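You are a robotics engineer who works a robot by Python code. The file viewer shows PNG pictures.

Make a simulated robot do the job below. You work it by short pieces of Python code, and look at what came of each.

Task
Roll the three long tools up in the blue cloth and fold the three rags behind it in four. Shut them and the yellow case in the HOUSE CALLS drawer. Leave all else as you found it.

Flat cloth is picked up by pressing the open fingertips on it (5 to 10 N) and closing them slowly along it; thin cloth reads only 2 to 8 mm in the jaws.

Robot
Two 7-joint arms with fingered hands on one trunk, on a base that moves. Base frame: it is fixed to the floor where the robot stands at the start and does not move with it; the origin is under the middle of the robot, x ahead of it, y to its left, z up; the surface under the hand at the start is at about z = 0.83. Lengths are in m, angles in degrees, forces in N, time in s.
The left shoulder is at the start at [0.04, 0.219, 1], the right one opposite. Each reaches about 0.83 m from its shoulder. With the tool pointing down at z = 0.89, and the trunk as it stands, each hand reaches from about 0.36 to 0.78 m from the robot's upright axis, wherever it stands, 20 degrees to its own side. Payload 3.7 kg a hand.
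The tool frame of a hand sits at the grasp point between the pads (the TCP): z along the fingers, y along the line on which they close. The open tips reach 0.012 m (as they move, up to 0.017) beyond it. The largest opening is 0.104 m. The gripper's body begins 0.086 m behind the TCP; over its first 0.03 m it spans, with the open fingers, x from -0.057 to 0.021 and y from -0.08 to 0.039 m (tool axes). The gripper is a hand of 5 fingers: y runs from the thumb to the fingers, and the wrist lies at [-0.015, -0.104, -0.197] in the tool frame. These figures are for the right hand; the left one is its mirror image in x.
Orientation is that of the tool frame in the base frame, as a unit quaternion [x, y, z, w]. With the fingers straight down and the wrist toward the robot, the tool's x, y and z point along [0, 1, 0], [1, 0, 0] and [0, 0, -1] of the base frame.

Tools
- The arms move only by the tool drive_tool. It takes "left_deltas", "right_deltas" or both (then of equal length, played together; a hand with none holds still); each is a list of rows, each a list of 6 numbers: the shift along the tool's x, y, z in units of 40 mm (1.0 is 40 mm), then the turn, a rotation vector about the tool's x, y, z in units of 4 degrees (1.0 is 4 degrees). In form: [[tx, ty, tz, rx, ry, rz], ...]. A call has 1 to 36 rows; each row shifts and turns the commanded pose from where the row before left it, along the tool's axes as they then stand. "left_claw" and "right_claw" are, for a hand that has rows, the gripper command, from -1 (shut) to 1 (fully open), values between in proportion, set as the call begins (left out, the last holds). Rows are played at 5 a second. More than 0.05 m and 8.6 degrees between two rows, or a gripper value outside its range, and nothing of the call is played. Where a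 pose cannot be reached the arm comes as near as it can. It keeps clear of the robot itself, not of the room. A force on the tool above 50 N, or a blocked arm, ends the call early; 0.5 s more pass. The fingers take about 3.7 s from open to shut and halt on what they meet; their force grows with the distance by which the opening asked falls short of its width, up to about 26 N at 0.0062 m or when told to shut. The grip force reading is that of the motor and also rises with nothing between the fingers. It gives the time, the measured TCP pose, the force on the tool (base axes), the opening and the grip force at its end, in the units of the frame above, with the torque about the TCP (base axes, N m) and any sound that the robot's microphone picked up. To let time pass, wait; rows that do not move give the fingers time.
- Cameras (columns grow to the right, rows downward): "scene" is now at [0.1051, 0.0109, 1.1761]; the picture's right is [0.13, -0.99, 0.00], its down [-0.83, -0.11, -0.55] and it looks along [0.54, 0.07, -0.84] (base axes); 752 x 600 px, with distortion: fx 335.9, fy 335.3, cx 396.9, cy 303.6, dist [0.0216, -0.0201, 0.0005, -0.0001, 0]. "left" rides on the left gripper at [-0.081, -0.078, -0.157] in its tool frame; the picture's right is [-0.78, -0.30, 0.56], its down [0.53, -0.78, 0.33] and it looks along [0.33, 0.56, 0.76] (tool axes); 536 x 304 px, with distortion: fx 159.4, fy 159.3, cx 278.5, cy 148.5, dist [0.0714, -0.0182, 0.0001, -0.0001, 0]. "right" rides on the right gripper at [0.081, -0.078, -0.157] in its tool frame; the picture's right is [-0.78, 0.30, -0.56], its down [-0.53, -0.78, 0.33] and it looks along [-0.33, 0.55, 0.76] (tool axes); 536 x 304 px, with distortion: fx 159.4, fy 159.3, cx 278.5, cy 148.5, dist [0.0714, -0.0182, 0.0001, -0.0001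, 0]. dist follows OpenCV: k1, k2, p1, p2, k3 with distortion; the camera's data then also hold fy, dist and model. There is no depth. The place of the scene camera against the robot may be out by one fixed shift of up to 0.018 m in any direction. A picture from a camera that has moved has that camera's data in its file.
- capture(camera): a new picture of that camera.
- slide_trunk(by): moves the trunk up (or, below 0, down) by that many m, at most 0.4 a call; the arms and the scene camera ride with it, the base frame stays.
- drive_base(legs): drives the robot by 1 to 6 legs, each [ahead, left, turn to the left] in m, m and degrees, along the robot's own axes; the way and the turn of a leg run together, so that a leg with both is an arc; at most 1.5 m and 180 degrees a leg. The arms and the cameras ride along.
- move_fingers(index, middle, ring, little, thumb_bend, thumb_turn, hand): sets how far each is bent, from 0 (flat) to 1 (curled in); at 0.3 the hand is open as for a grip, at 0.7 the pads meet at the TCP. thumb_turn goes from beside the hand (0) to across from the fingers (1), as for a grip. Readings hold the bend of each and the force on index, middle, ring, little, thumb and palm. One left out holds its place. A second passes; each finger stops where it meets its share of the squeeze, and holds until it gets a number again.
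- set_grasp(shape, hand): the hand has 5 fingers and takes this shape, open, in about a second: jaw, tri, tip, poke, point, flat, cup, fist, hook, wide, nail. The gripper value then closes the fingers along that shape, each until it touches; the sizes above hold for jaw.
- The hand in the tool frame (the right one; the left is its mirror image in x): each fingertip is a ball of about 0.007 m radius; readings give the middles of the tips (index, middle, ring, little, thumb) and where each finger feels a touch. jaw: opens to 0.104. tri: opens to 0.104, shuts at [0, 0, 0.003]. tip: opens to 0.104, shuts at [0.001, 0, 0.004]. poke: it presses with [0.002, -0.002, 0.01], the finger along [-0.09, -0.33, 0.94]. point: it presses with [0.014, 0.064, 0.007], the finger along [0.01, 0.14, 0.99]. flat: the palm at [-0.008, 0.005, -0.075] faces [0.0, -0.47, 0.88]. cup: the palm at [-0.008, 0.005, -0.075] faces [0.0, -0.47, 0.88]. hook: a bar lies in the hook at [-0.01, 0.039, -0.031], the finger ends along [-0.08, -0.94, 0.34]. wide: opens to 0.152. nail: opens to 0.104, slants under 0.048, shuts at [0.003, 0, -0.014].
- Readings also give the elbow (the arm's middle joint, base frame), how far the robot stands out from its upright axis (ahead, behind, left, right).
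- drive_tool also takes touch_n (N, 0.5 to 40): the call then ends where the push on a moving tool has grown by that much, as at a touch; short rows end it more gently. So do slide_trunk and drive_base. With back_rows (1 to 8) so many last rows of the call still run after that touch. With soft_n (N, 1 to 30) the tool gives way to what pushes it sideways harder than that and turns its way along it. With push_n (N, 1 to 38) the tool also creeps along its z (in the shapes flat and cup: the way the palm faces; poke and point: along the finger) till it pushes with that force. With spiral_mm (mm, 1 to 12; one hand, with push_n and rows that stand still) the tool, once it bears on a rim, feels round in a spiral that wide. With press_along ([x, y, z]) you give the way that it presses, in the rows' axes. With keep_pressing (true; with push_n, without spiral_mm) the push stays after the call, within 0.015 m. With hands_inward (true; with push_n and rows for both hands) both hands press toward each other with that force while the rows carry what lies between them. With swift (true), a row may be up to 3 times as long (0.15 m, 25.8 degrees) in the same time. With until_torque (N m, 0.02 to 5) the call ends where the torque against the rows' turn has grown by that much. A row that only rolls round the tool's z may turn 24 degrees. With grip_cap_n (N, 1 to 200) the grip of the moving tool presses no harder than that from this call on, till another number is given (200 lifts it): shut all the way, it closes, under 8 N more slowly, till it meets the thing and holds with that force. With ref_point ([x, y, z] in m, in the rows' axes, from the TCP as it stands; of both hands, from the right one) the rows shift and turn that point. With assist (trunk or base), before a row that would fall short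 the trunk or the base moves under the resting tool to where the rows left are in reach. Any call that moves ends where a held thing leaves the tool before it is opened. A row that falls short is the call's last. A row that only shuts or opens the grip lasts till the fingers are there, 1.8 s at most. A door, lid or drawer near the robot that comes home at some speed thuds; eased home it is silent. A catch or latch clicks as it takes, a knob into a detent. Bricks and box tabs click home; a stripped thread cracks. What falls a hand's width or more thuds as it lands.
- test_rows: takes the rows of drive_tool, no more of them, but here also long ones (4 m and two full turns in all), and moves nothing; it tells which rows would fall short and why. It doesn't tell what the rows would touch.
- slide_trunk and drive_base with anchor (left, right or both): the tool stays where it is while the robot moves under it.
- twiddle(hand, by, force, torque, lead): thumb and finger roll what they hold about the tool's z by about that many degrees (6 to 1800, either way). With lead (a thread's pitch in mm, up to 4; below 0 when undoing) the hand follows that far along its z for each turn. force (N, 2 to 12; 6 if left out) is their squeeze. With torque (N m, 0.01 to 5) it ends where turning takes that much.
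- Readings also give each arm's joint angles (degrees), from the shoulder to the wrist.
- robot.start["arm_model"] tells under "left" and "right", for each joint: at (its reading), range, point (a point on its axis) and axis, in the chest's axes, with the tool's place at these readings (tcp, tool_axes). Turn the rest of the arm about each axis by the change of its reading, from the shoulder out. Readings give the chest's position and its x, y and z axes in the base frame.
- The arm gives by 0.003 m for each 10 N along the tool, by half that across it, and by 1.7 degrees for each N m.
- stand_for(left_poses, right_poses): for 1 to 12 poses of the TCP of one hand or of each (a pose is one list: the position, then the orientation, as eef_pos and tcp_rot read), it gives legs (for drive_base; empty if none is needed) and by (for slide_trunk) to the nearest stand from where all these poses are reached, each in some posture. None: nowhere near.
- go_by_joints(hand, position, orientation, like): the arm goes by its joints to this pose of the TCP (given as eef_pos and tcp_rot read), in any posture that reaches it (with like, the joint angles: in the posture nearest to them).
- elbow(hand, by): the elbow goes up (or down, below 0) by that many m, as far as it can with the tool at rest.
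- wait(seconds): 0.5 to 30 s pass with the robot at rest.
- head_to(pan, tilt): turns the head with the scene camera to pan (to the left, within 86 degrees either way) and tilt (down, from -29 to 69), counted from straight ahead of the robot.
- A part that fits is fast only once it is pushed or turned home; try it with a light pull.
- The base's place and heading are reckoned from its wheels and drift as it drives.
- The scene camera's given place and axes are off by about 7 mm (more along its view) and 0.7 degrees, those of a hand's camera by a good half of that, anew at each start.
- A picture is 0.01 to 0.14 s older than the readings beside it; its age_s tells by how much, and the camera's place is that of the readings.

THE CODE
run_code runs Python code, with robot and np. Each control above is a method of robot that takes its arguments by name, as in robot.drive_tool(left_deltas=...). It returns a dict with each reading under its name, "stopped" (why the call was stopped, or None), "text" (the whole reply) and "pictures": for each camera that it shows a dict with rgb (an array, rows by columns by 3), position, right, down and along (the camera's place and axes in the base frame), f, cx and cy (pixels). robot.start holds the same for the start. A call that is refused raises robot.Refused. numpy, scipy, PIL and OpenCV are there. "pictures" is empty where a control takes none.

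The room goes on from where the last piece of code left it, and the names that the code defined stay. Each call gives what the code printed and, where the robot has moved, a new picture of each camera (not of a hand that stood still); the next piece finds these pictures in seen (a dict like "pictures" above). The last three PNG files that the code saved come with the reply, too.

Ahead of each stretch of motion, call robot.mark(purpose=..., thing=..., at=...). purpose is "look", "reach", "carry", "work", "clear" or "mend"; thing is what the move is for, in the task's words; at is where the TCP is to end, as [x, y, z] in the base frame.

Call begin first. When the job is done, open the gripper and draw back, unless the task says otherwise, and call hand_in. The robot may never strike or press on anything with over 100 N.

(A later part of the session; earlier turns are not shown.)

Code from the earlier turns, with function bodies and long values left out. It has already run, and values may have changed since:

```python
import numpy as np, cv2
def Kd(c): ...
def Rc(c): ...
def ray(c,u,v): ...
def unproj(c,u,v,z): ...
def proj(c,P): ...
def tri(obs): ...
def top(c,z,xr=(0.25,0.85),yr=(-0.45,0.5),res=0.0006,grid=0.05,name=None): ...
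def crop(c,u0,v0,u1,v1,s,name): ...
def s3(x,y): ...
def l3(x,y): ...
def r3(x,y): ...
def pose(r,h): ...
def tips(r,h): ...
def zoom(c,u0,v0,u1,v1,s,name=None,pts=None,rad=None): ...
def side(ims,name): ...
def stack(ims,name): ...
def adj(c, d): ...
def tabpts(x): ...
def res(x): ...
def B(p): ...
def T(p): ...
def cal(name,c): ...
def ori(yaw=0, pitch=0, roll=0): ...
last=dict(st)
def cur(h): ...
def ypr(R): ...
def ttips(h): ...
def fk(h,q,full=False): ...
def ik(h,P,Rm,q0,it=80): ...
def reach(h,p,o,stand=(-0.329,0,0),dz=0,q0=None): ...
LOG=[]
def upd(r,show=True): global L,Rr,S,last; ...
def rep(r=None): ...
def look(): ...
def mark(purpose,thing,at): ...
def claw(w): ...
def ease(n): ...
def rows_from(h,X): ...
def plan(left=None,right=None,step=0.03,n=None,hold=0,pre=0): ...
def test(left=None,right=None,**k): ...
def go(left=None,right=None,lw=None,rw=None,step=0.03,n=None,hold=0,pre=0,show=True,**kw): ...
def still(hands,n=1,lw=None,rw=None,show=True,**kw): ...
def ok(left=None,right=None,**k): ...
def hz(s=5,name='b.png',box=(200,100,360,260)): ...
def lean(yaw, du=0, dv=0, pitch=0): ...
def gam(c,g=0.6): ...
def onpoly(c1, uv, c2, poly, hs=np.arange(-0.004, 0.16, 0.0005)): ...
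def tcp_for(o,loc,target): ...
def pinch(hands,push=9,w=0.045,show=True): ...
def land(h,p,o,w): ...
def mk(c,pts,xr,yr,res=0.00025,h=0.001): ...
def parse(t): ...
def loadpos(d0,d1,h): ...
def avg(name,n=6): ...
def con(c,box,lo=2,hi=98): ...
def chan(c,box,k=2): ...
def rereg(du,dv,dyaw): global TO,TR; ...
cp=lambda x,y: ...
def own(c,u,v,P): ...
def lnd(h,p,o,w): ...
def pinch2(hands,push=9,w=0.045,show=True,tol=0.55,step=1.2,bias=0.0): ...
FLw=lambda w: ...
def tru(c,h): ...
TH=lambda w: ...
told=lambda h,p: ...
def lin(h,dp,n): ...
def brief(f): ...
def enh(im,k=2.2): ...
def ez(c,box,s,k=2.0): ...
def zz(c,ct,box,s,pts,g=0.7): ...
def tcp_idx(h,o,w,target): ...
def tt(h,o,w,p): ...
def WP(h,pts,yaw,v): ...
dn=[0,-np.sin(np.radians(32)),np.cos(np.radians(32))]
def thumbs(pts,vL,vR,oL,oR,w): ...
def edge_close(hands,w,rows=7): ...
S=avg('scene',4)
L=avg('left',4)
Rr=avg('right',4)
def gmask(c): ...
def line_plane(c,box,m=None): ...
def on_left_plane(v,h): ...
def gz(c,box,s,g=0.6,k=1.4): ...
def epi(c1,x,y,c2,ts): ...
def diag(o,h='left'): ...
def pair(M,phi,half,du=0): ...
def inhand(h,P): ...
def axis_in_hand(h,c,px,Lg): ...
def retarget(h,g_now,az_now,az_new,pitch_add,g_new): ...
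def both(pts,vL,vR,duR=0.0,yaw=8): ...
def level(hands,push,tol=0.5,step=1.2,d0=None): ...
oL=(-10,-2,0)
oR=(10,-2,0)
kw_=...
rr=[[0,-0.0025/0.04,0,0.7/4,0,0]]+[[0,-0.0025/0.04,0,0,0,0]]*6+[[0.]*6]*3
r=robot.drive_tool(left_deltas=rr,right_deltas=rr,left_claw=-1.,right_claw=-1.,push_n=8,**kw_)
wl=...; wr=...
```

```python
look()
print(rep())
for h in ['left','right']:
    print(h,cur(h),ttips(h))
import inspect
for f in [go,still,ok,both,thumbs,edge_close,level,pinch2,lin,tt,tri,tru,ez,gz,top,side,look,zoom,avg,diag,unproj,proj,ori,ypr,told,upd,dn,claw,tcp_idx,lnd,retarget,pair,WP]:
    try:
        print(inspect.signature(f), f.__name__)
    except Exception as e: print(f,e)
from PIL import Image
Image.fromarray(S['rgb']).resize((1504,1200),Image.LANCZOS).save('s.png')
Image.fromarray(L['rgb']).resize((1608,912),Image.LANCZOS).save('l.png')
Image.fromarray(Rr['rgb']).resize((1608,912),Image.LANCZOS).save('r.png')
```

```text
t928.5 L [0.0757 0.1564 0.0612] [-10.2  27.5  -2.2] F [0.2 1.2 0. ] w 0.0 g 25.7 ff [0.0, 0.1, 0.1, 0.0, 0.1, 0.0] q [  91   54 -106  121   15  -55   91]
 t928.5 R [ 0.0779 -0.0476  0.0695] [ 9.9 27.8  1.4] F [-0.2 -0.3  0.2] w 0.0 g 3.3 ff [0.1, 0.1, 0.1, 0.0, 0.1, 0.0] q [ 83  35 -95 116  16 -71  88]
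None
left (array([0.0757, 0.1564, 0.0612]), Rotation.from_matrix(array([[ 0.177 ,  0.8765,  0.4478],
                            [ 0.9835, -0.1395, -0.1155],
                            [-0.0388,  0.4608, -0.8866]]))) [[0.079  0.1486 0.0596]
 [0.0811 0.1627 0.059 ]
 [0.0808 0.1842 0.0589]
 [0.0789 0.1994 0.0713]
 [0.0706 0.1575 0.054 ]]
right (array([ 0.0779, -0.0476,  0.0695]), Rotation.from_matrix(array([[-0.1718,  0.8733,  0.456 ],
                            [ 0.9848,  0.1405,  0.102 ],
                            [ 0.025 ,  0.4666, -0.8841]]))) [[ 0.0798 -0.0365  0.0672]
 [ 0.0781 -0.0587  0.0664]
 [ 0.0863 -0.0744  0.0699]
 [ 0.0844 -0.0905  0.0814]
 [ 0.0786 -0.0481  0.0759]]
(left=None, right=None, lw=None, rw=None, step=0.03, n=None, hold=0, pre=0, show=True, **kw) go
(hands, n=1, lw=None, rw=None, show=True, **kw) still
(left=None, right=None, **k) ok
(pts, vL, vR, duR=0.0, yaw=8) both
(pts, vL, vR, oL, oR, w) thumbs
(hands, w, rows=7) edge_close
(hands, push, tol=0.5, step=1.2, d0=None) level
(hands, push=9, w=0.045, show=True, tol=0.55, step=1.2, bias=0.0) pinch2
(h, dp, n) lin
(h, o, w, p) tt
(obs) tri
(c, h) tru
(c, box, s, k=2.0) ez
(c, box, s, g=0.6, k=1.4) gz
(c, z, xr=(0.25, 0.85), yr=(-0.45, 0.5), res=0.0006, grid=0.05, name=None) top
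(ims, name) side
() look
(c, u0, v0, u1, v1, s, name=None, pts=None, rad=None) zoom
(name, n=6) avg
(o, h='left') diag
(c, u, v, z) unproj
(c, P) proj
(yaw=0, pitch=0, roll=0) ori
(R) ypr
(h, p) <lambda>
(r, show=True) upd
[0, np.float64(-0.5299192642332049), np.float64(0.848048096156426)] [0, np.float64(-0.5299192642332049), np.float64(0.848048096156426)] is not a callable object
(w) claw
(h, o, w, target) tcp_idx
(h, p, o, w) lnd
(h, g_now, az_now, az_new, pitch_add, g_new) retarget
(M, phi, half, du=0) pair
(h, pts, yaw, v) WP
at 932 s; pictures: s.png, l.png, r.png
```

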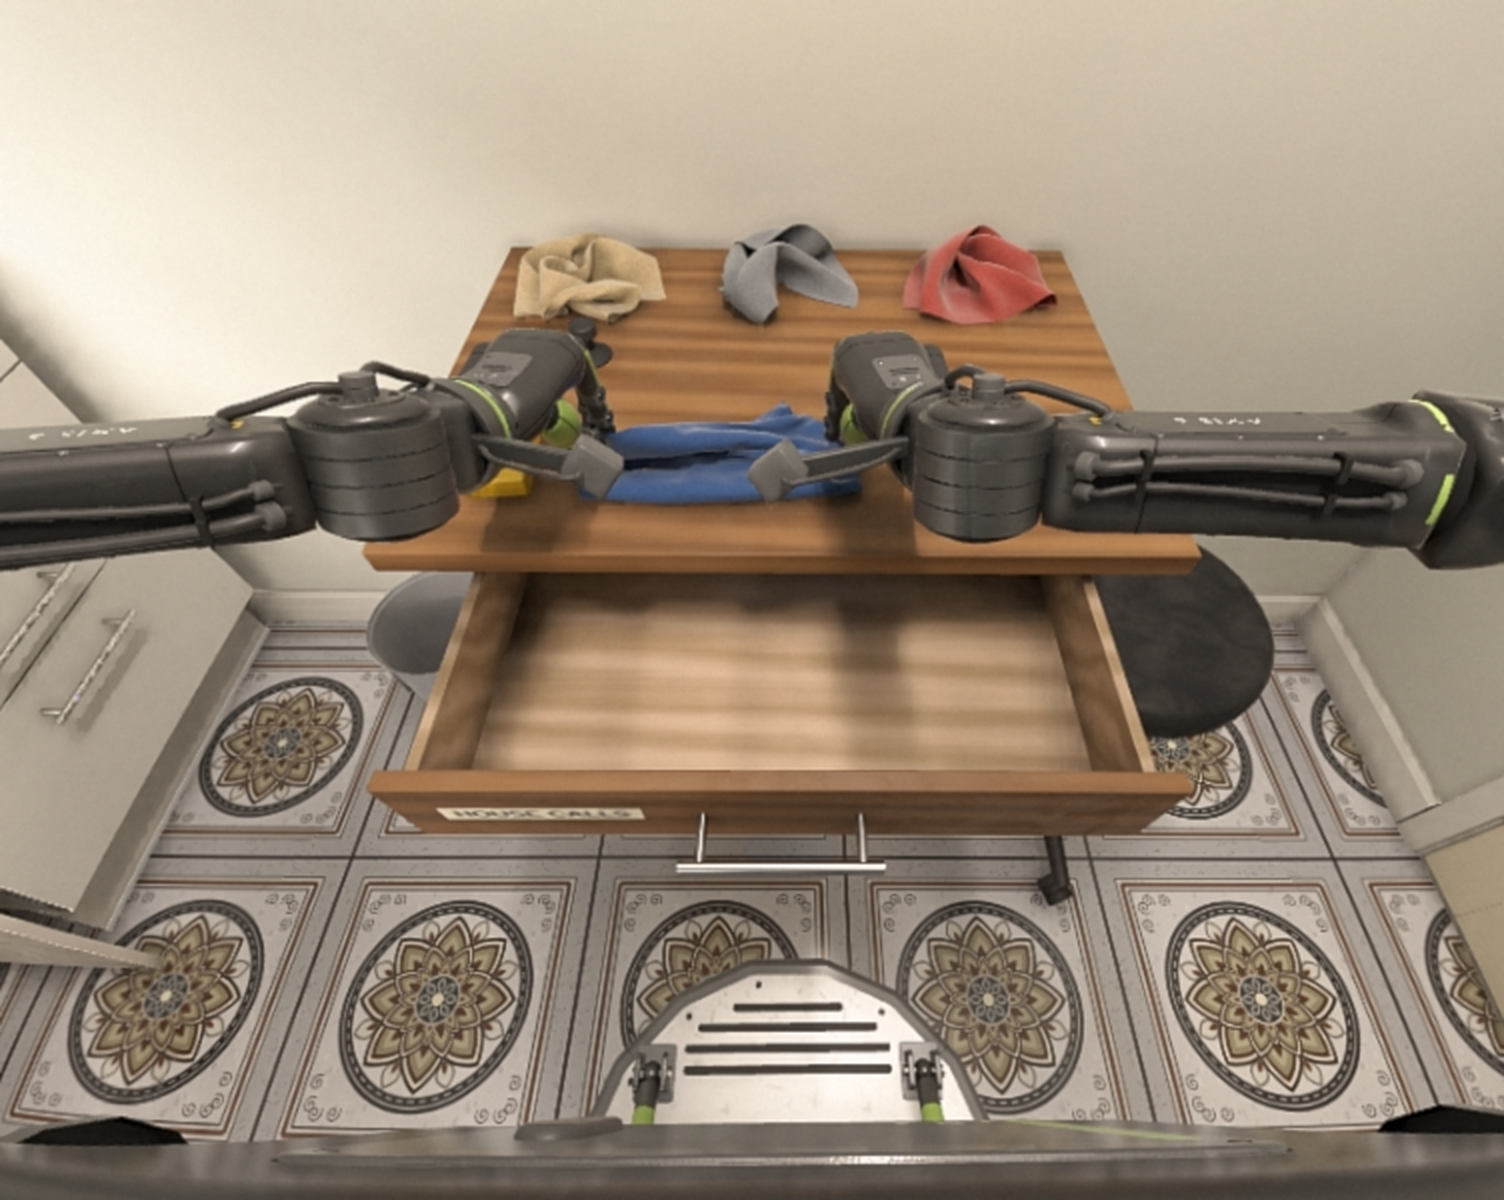

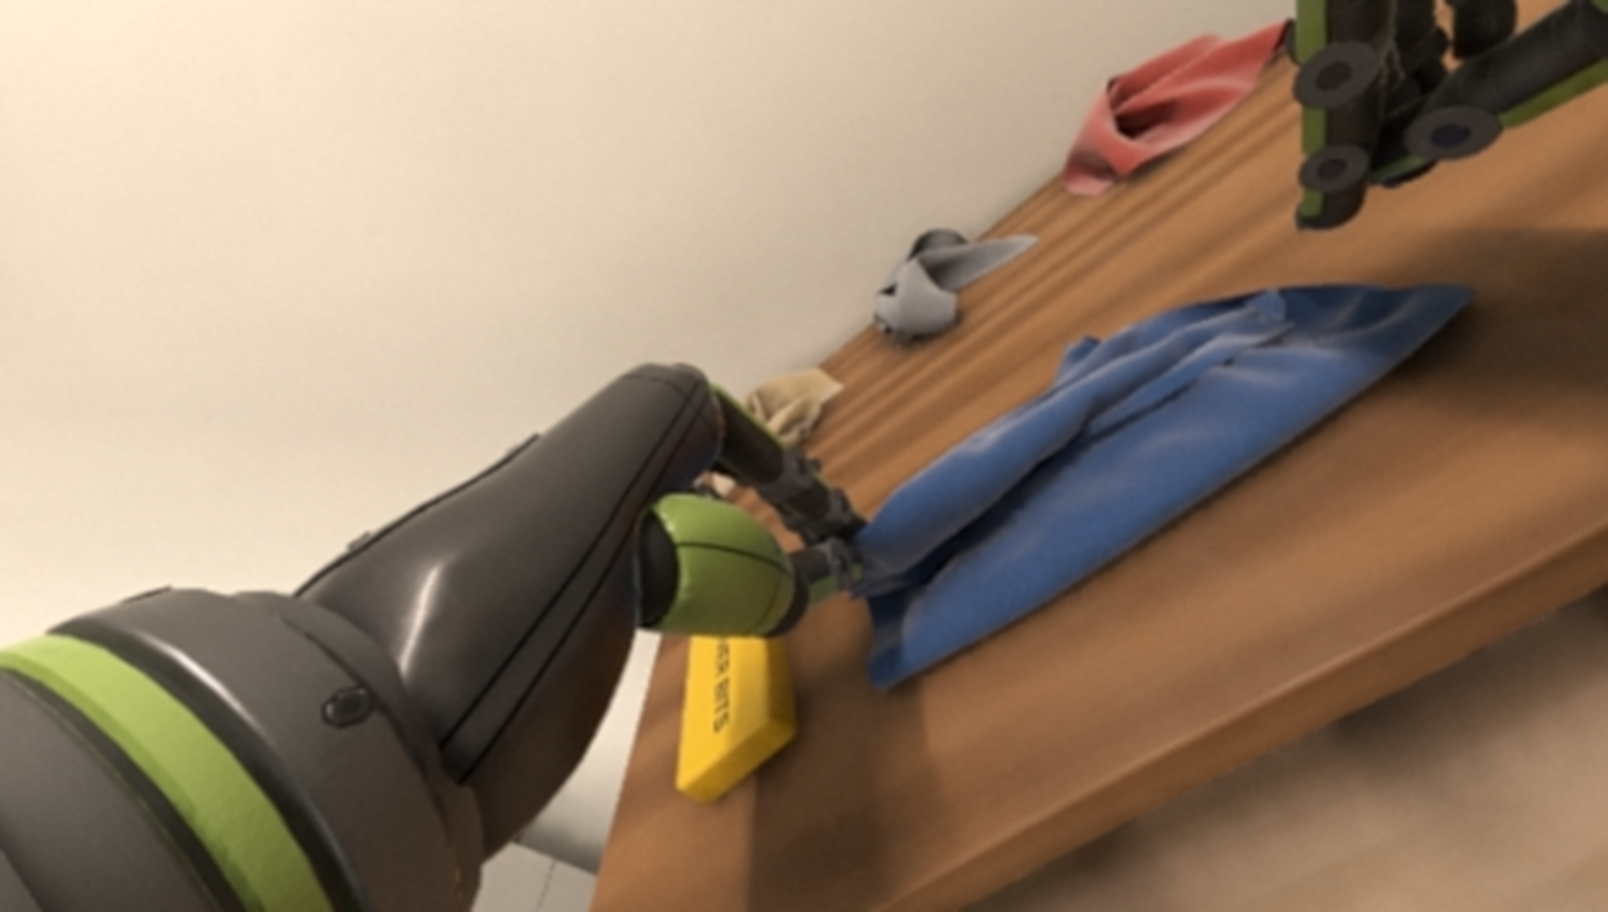

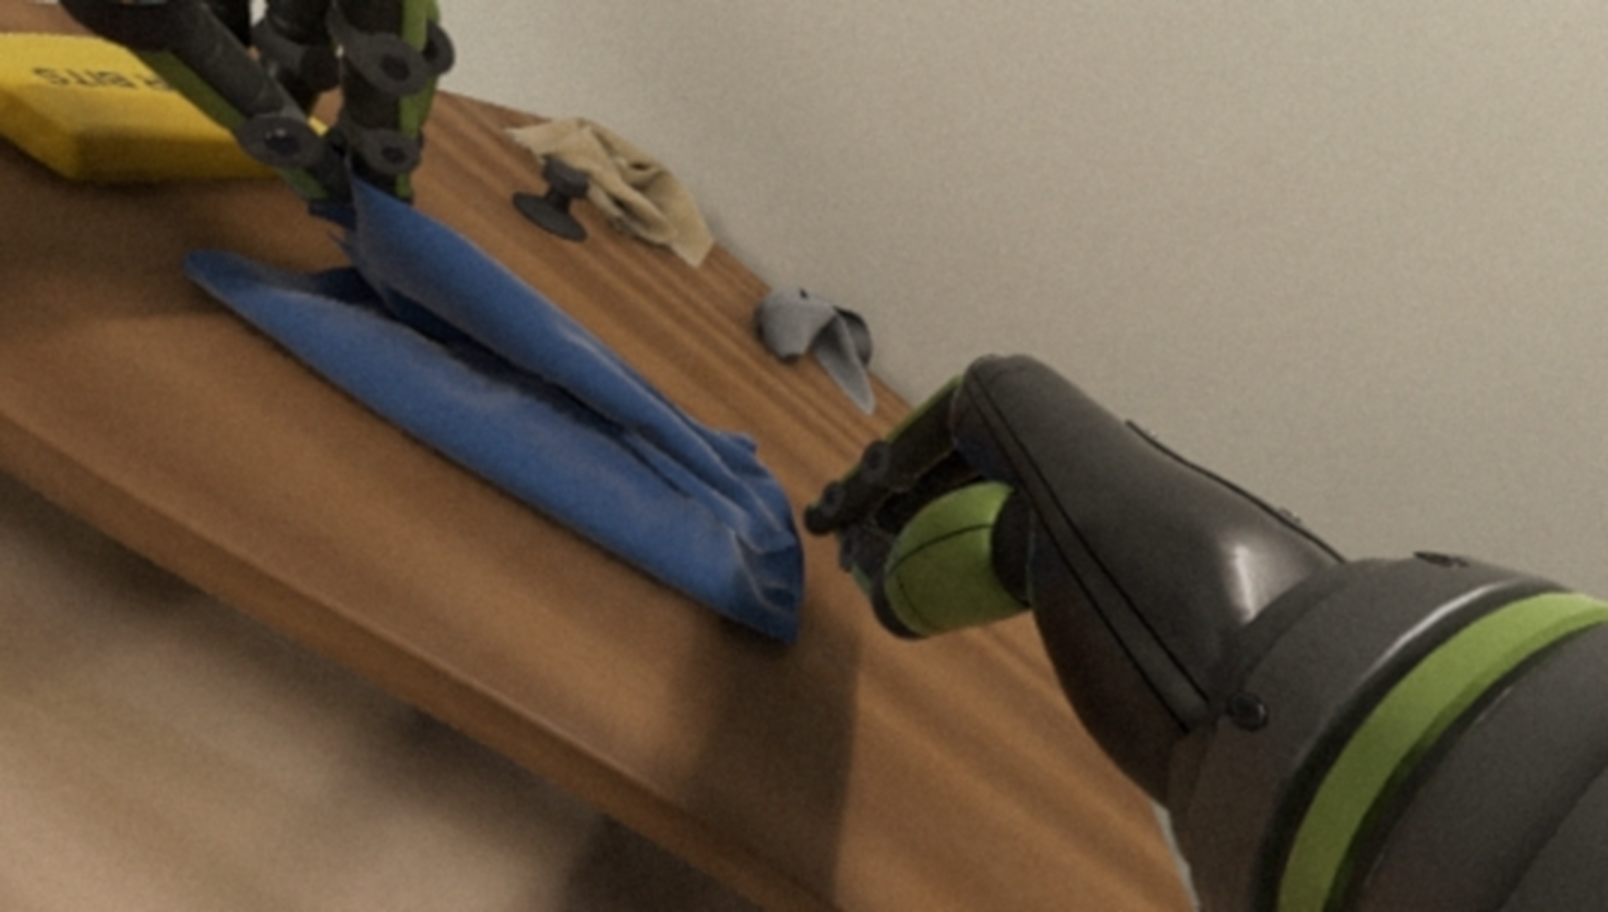

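```python
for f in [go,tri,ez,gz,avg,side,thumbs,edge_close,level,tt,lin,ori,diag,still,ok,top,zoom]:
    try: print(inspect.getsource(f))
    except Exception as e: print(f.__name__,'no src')
Sa=avg('scene',8); La=avg('left',8); Ra=avg('right',8)
print(type(Sa))
```

```text
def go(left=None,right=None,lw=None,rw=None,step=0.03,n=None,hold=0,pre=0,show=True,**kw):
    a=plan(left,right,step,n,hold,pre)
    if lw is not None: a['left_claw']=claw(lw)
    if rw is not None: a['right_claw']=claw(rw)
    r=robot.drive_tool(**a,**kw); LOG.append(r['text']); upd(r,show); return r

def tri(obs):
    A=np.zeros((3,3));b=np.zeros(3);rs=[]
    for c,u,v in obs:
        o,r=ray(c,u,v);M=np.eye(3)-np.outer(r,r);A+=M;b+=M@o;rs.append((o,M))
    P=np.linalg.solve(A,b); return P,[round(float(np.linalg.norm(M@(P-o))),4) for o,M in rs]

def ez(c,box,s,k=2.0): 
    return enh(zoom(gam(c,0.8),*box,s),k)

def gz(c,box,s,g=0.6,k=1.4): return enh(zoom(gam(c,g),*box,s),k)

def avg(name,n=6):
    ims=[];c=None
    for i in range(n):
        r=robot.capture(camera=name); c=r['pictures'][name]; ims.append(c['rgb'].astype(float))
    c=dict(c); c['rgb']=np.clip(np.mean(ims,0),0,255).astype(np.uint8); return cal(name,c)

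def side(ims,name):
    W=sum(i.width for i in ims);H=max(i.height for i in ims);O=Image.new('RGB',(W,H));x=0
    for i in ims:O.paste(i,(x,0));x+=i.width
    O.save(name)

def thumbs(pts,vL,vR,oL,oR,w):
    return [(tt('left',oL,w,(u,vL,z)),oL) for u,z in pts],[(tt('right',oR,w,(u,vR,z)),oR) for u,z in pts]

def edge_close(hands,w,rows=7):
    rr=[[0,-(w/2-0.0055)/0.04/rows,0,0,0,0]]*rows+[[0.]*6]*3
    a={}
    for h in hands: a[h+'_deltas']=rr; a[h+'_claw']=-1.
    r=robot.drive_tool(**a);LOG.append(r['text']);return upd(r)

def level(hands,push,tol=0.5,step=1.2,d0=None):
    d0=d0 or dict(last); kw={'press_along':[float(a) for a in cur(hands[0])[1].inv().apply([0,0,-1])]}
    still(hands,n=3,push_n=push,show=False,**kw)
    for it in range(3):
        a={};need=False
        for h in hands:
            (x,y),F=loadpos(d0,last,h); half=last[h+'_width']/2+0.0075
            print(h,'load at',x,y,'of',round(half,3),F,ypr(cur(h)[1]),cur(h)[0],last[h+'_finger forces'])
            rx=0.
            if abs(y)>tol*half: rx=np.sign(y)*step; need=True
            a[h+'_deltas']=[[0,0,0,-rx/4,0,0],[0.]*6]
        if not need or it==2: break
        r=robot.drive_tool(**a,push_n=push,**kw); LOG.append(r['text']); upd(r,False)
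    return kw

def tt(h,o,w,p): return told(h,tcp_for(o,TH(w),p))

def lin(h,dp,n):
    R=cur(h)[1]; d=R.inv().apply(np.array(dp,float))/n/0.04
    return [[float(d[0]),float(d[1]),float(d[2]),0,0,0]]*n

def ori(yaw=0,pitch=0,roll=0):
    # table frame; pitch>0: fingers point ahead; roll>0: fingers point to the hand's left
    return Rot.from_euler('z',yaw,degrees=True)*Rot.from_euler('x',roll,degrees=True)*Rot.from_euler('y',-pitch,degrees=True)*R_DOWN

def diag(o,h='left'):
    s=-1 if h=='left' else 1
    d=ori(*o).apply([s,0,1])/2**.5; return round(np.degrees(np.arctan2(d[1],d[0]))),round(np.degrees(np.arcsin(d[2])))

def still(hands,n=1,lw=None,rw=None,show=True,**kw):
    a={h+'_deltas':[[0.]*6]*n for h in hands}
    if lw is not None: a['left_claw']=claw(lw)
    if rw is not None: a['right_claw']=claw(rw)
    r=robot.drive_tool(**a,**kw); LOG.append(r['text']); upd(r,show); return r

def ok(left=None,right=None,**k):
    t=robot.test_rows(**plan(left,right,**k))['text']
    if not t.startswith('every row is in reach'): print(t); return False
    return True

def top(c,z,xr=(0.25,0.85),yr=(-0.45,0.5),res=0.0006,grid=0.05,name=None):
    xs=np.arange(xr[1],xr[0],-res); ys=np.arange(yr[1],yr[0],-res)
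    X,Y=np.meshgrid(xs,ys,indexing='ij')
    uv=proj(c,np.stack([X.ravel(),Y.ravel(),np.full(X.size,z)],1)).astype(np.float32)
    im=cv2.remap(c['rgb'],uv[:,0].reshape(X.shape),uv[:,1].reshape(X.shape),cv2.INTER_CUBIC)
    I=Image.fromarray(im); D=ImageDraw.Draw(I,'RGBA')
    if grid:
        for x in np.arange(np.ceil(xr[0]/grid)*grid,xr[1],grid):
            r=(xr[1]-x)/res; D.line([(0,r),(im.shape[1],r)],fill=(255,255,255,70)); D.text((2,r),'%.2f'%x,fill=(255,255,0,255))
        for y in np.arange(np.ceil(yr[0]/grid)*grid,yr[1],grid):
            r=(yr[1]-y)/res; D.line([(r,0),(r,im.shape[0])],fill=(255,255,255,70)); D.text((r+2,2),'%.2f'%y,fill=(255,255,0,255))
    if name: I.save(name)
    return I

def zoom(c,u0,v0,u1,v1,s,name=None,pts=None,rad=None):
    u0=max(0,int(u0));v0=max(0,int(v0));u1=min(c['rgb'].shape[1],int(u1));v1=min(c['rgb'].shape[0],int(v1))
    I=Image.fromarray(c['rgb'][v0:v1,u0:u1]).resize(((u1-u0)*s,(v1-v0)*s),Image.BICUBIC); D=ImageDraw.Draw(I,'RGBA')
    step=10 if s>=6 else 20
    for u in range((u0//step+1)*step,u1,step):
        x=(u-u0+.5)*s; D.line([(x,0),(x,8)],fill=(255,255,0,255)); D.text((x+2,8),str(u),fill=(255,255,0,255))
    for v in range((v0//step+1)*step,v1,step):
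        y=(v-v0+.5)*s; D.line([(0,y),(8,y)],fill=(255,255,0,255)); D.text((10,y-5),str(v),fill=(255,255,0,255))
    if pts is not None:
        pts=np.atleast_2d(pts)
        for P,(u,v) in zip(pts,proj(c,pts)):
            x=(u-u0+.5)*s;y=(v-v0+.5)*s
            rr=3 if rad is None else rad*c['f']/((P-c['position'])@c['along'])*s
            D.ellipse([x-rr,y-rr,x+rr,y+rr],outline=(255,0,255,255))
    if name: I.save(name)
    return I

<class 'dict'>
at 935 s; pictures: none, as the robot has not moved
```

```python
gz(Sa,(280,185,450,265),10,0.7,1.4).save('s.png')
gz(La,(270,80,500,235),8,0.7,1.4).save('l.png')
gz(Ra,(90,40,290,220),8,0.6,1.4).save('r.png')
print(tri([(Sa,391,202),(tru(La,'left'),361,113),(tru(Ra,'right'),249,146)]))
```

```text
(array([0.1769, 0.0019, 0.0131]), [0.0017, 0.0021, 0.0004])
at 935 s; pictures: s.png, l.png, r.png
```

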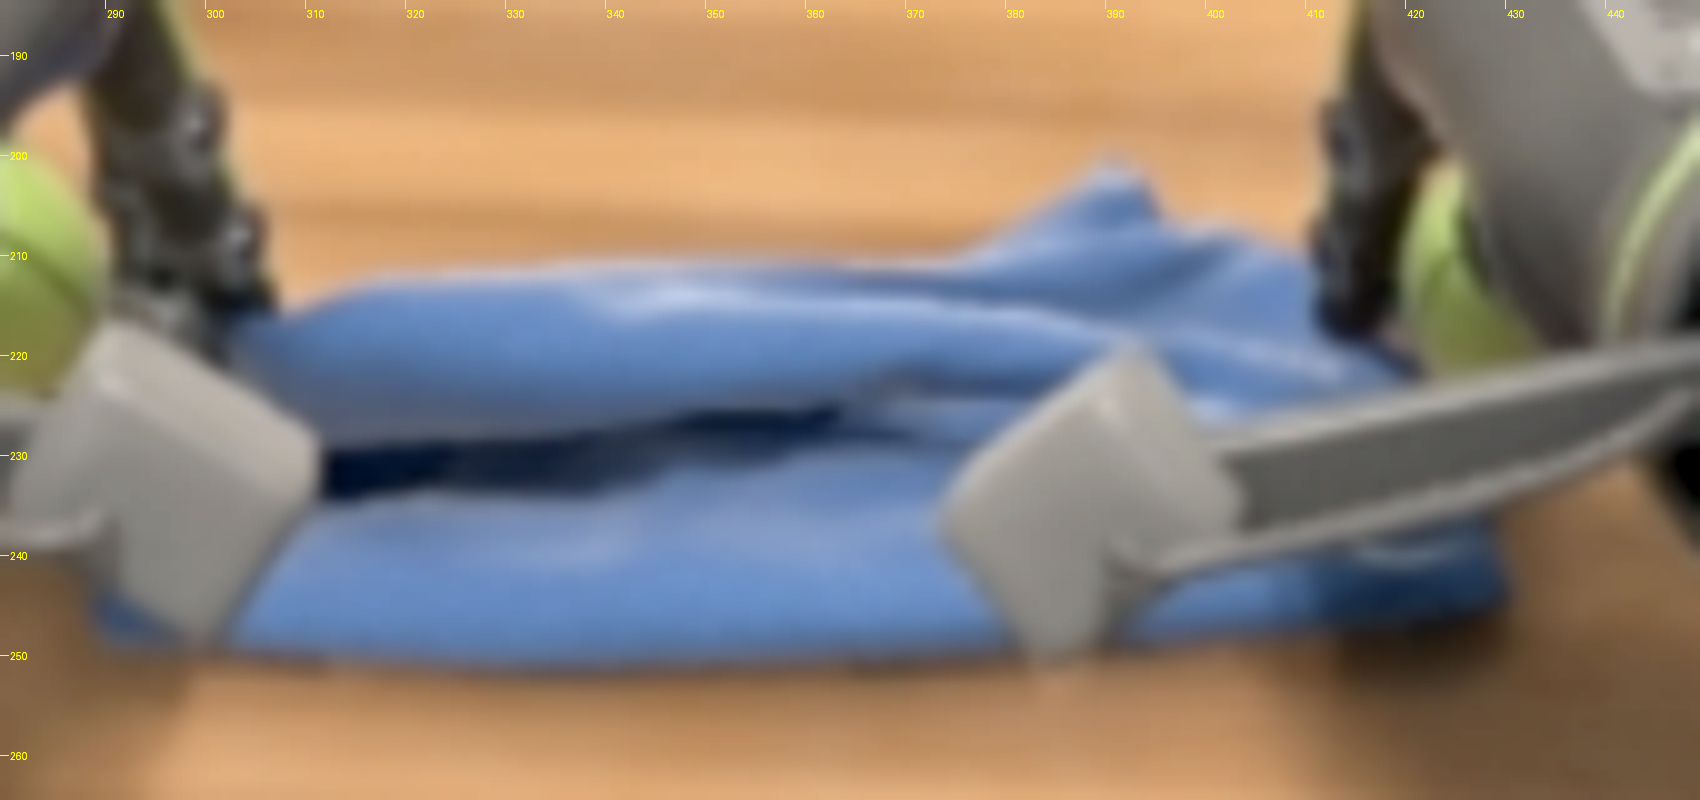

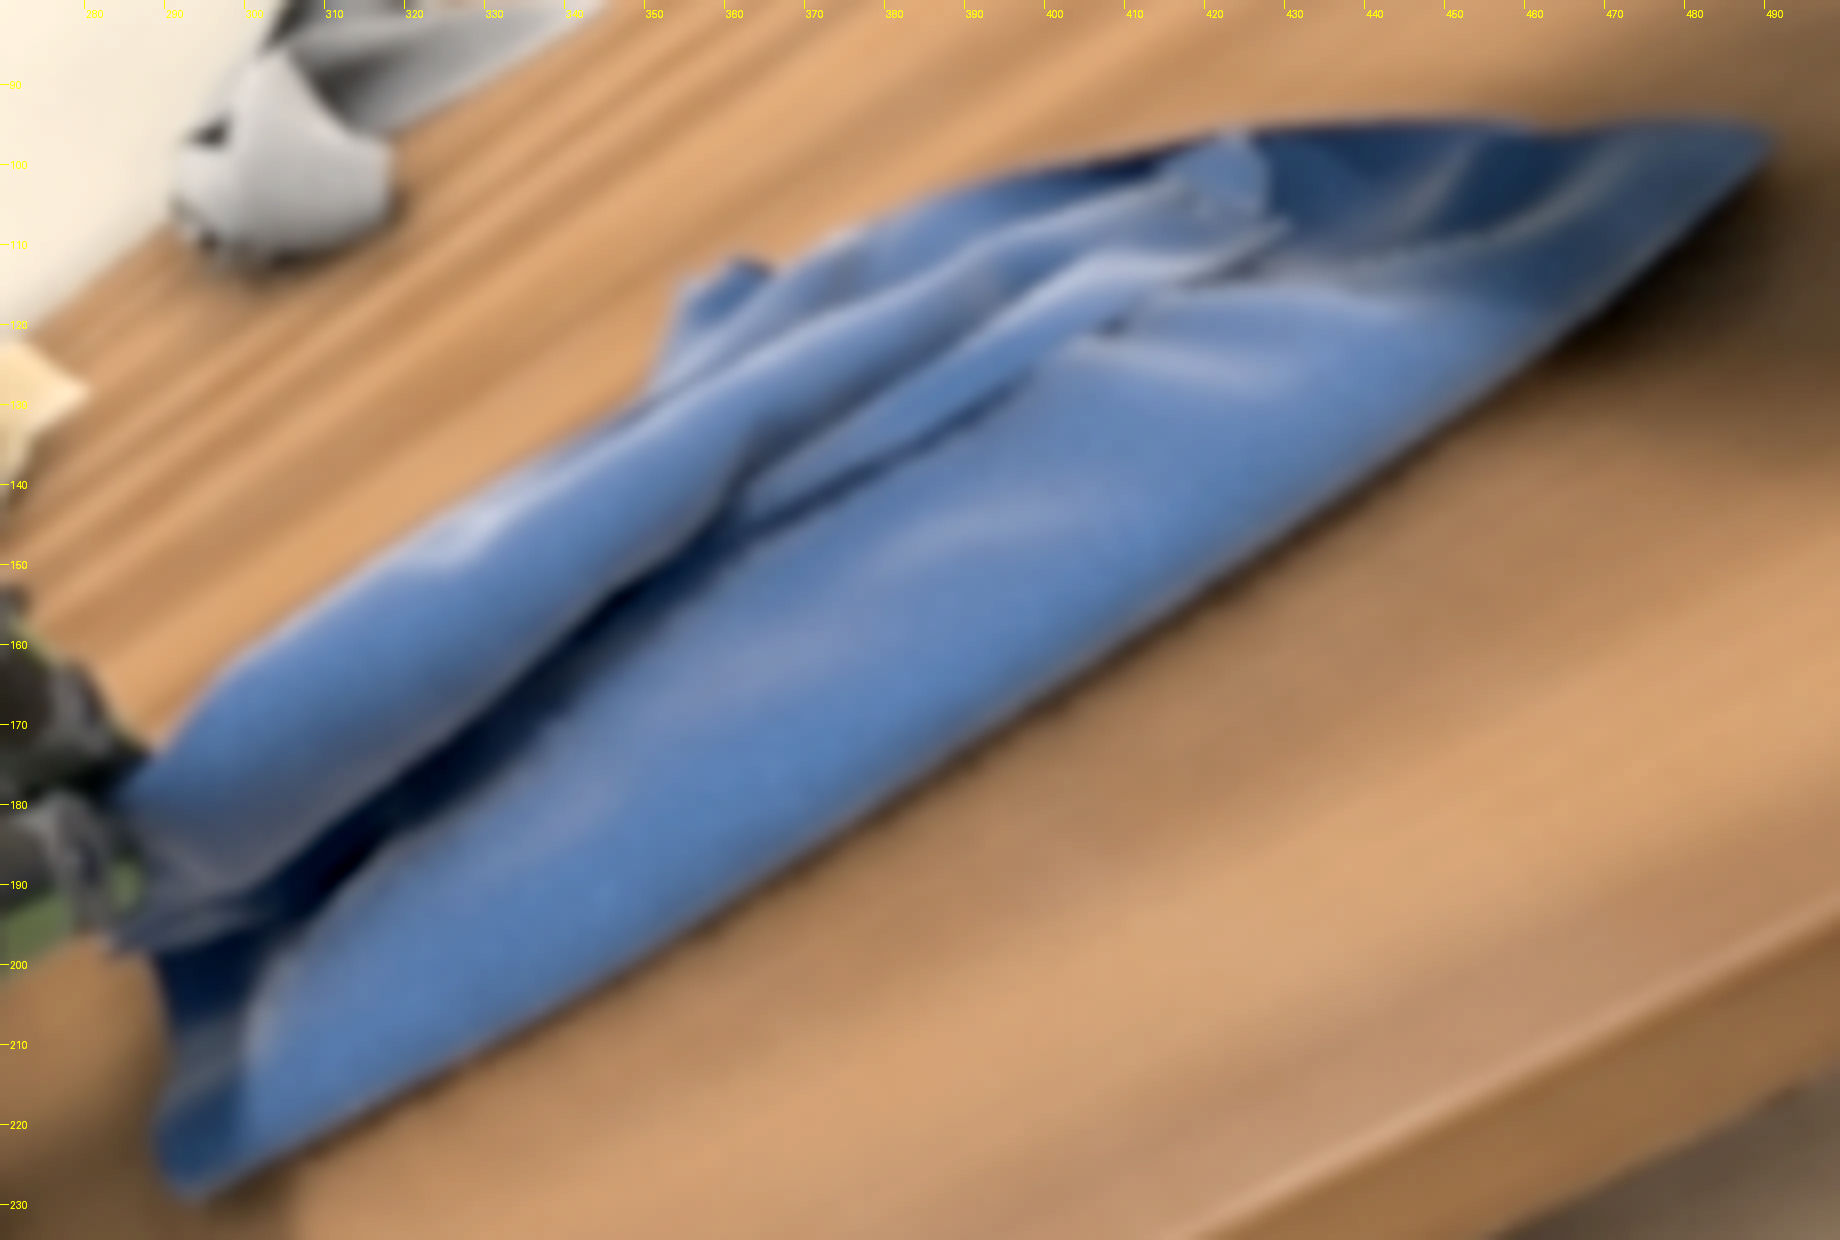

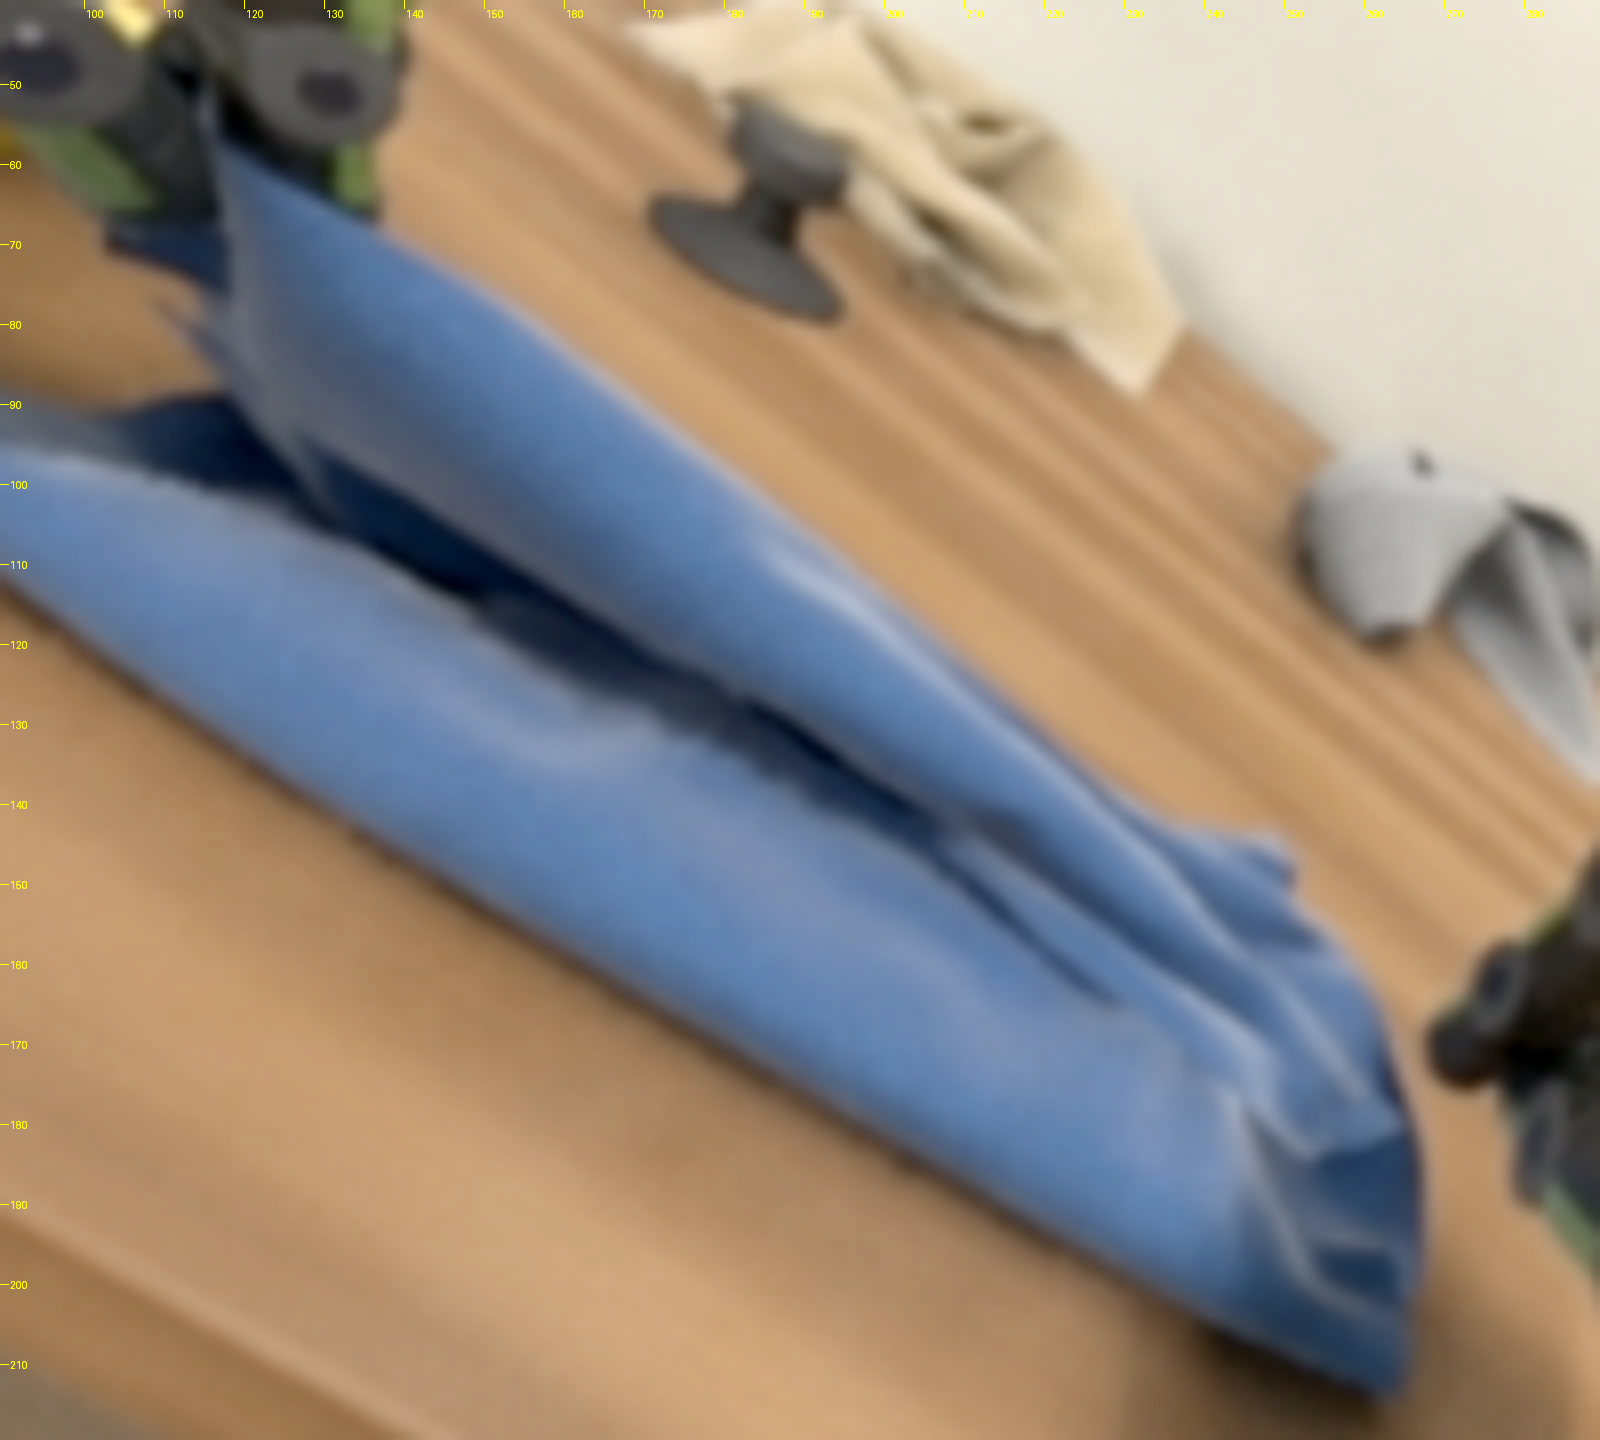

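```python
tl,tr=tru(La,'left'),tru(Ra,'right')
for nm,a,b in [('corner',(430,107),(253,183)),('ridge end',(424,96),(263,180)),('hem mid',(363,146),(207,146)),('hem2',(398,127),(228,165)),('near R',(491,97),(263,213)),('Lcorner?',(283,198),(103,70)),('Lcorner2',(290,198),(109,77))]:
    print(nm,tri([(tl,*a),(tr,*b)]))
top(Sa,0.015,(0.02,0.22),(-0.1,0.22),res=0.0002,grid=0.02,name='t.png')
top(tl,0.015,(0.02,0.22),(-0.1,0.22),res=0.0002,grid=0.02,name='l.png')
top(gam(tr,0.7),0.015,(0.02,0.22),(-0.1,0.22),res=0.0002,grid=0.02,name='r.png')
```

```text
corner (array([ 0.0937, -0.0324,  0.0185]), [0.0012, 0.0012])
ridge end (array([ 0.1123, -0.0447,  0.0196]), [0.0, 0.0])
hem mid (array([0.1022, 0.047 , 0.0178]), [0.002, 0.002])
hem2 (array([0.0867, 0.0095, 0.0256]), [0.0011, 0.0011])
near R (array([ 0.0649, -0.0619,  0.0136]), [0.0009, 0.0009])
Lcorner? (array([0.0885, 0.1704, 0.0336]), [0.0029, 0.0029])
Lcorner2 (array([0.0851, 0.1616, 0.0317]), [0.0041, 0.0041])
at 935 s; pictures: t.png, l.png, r.png
```

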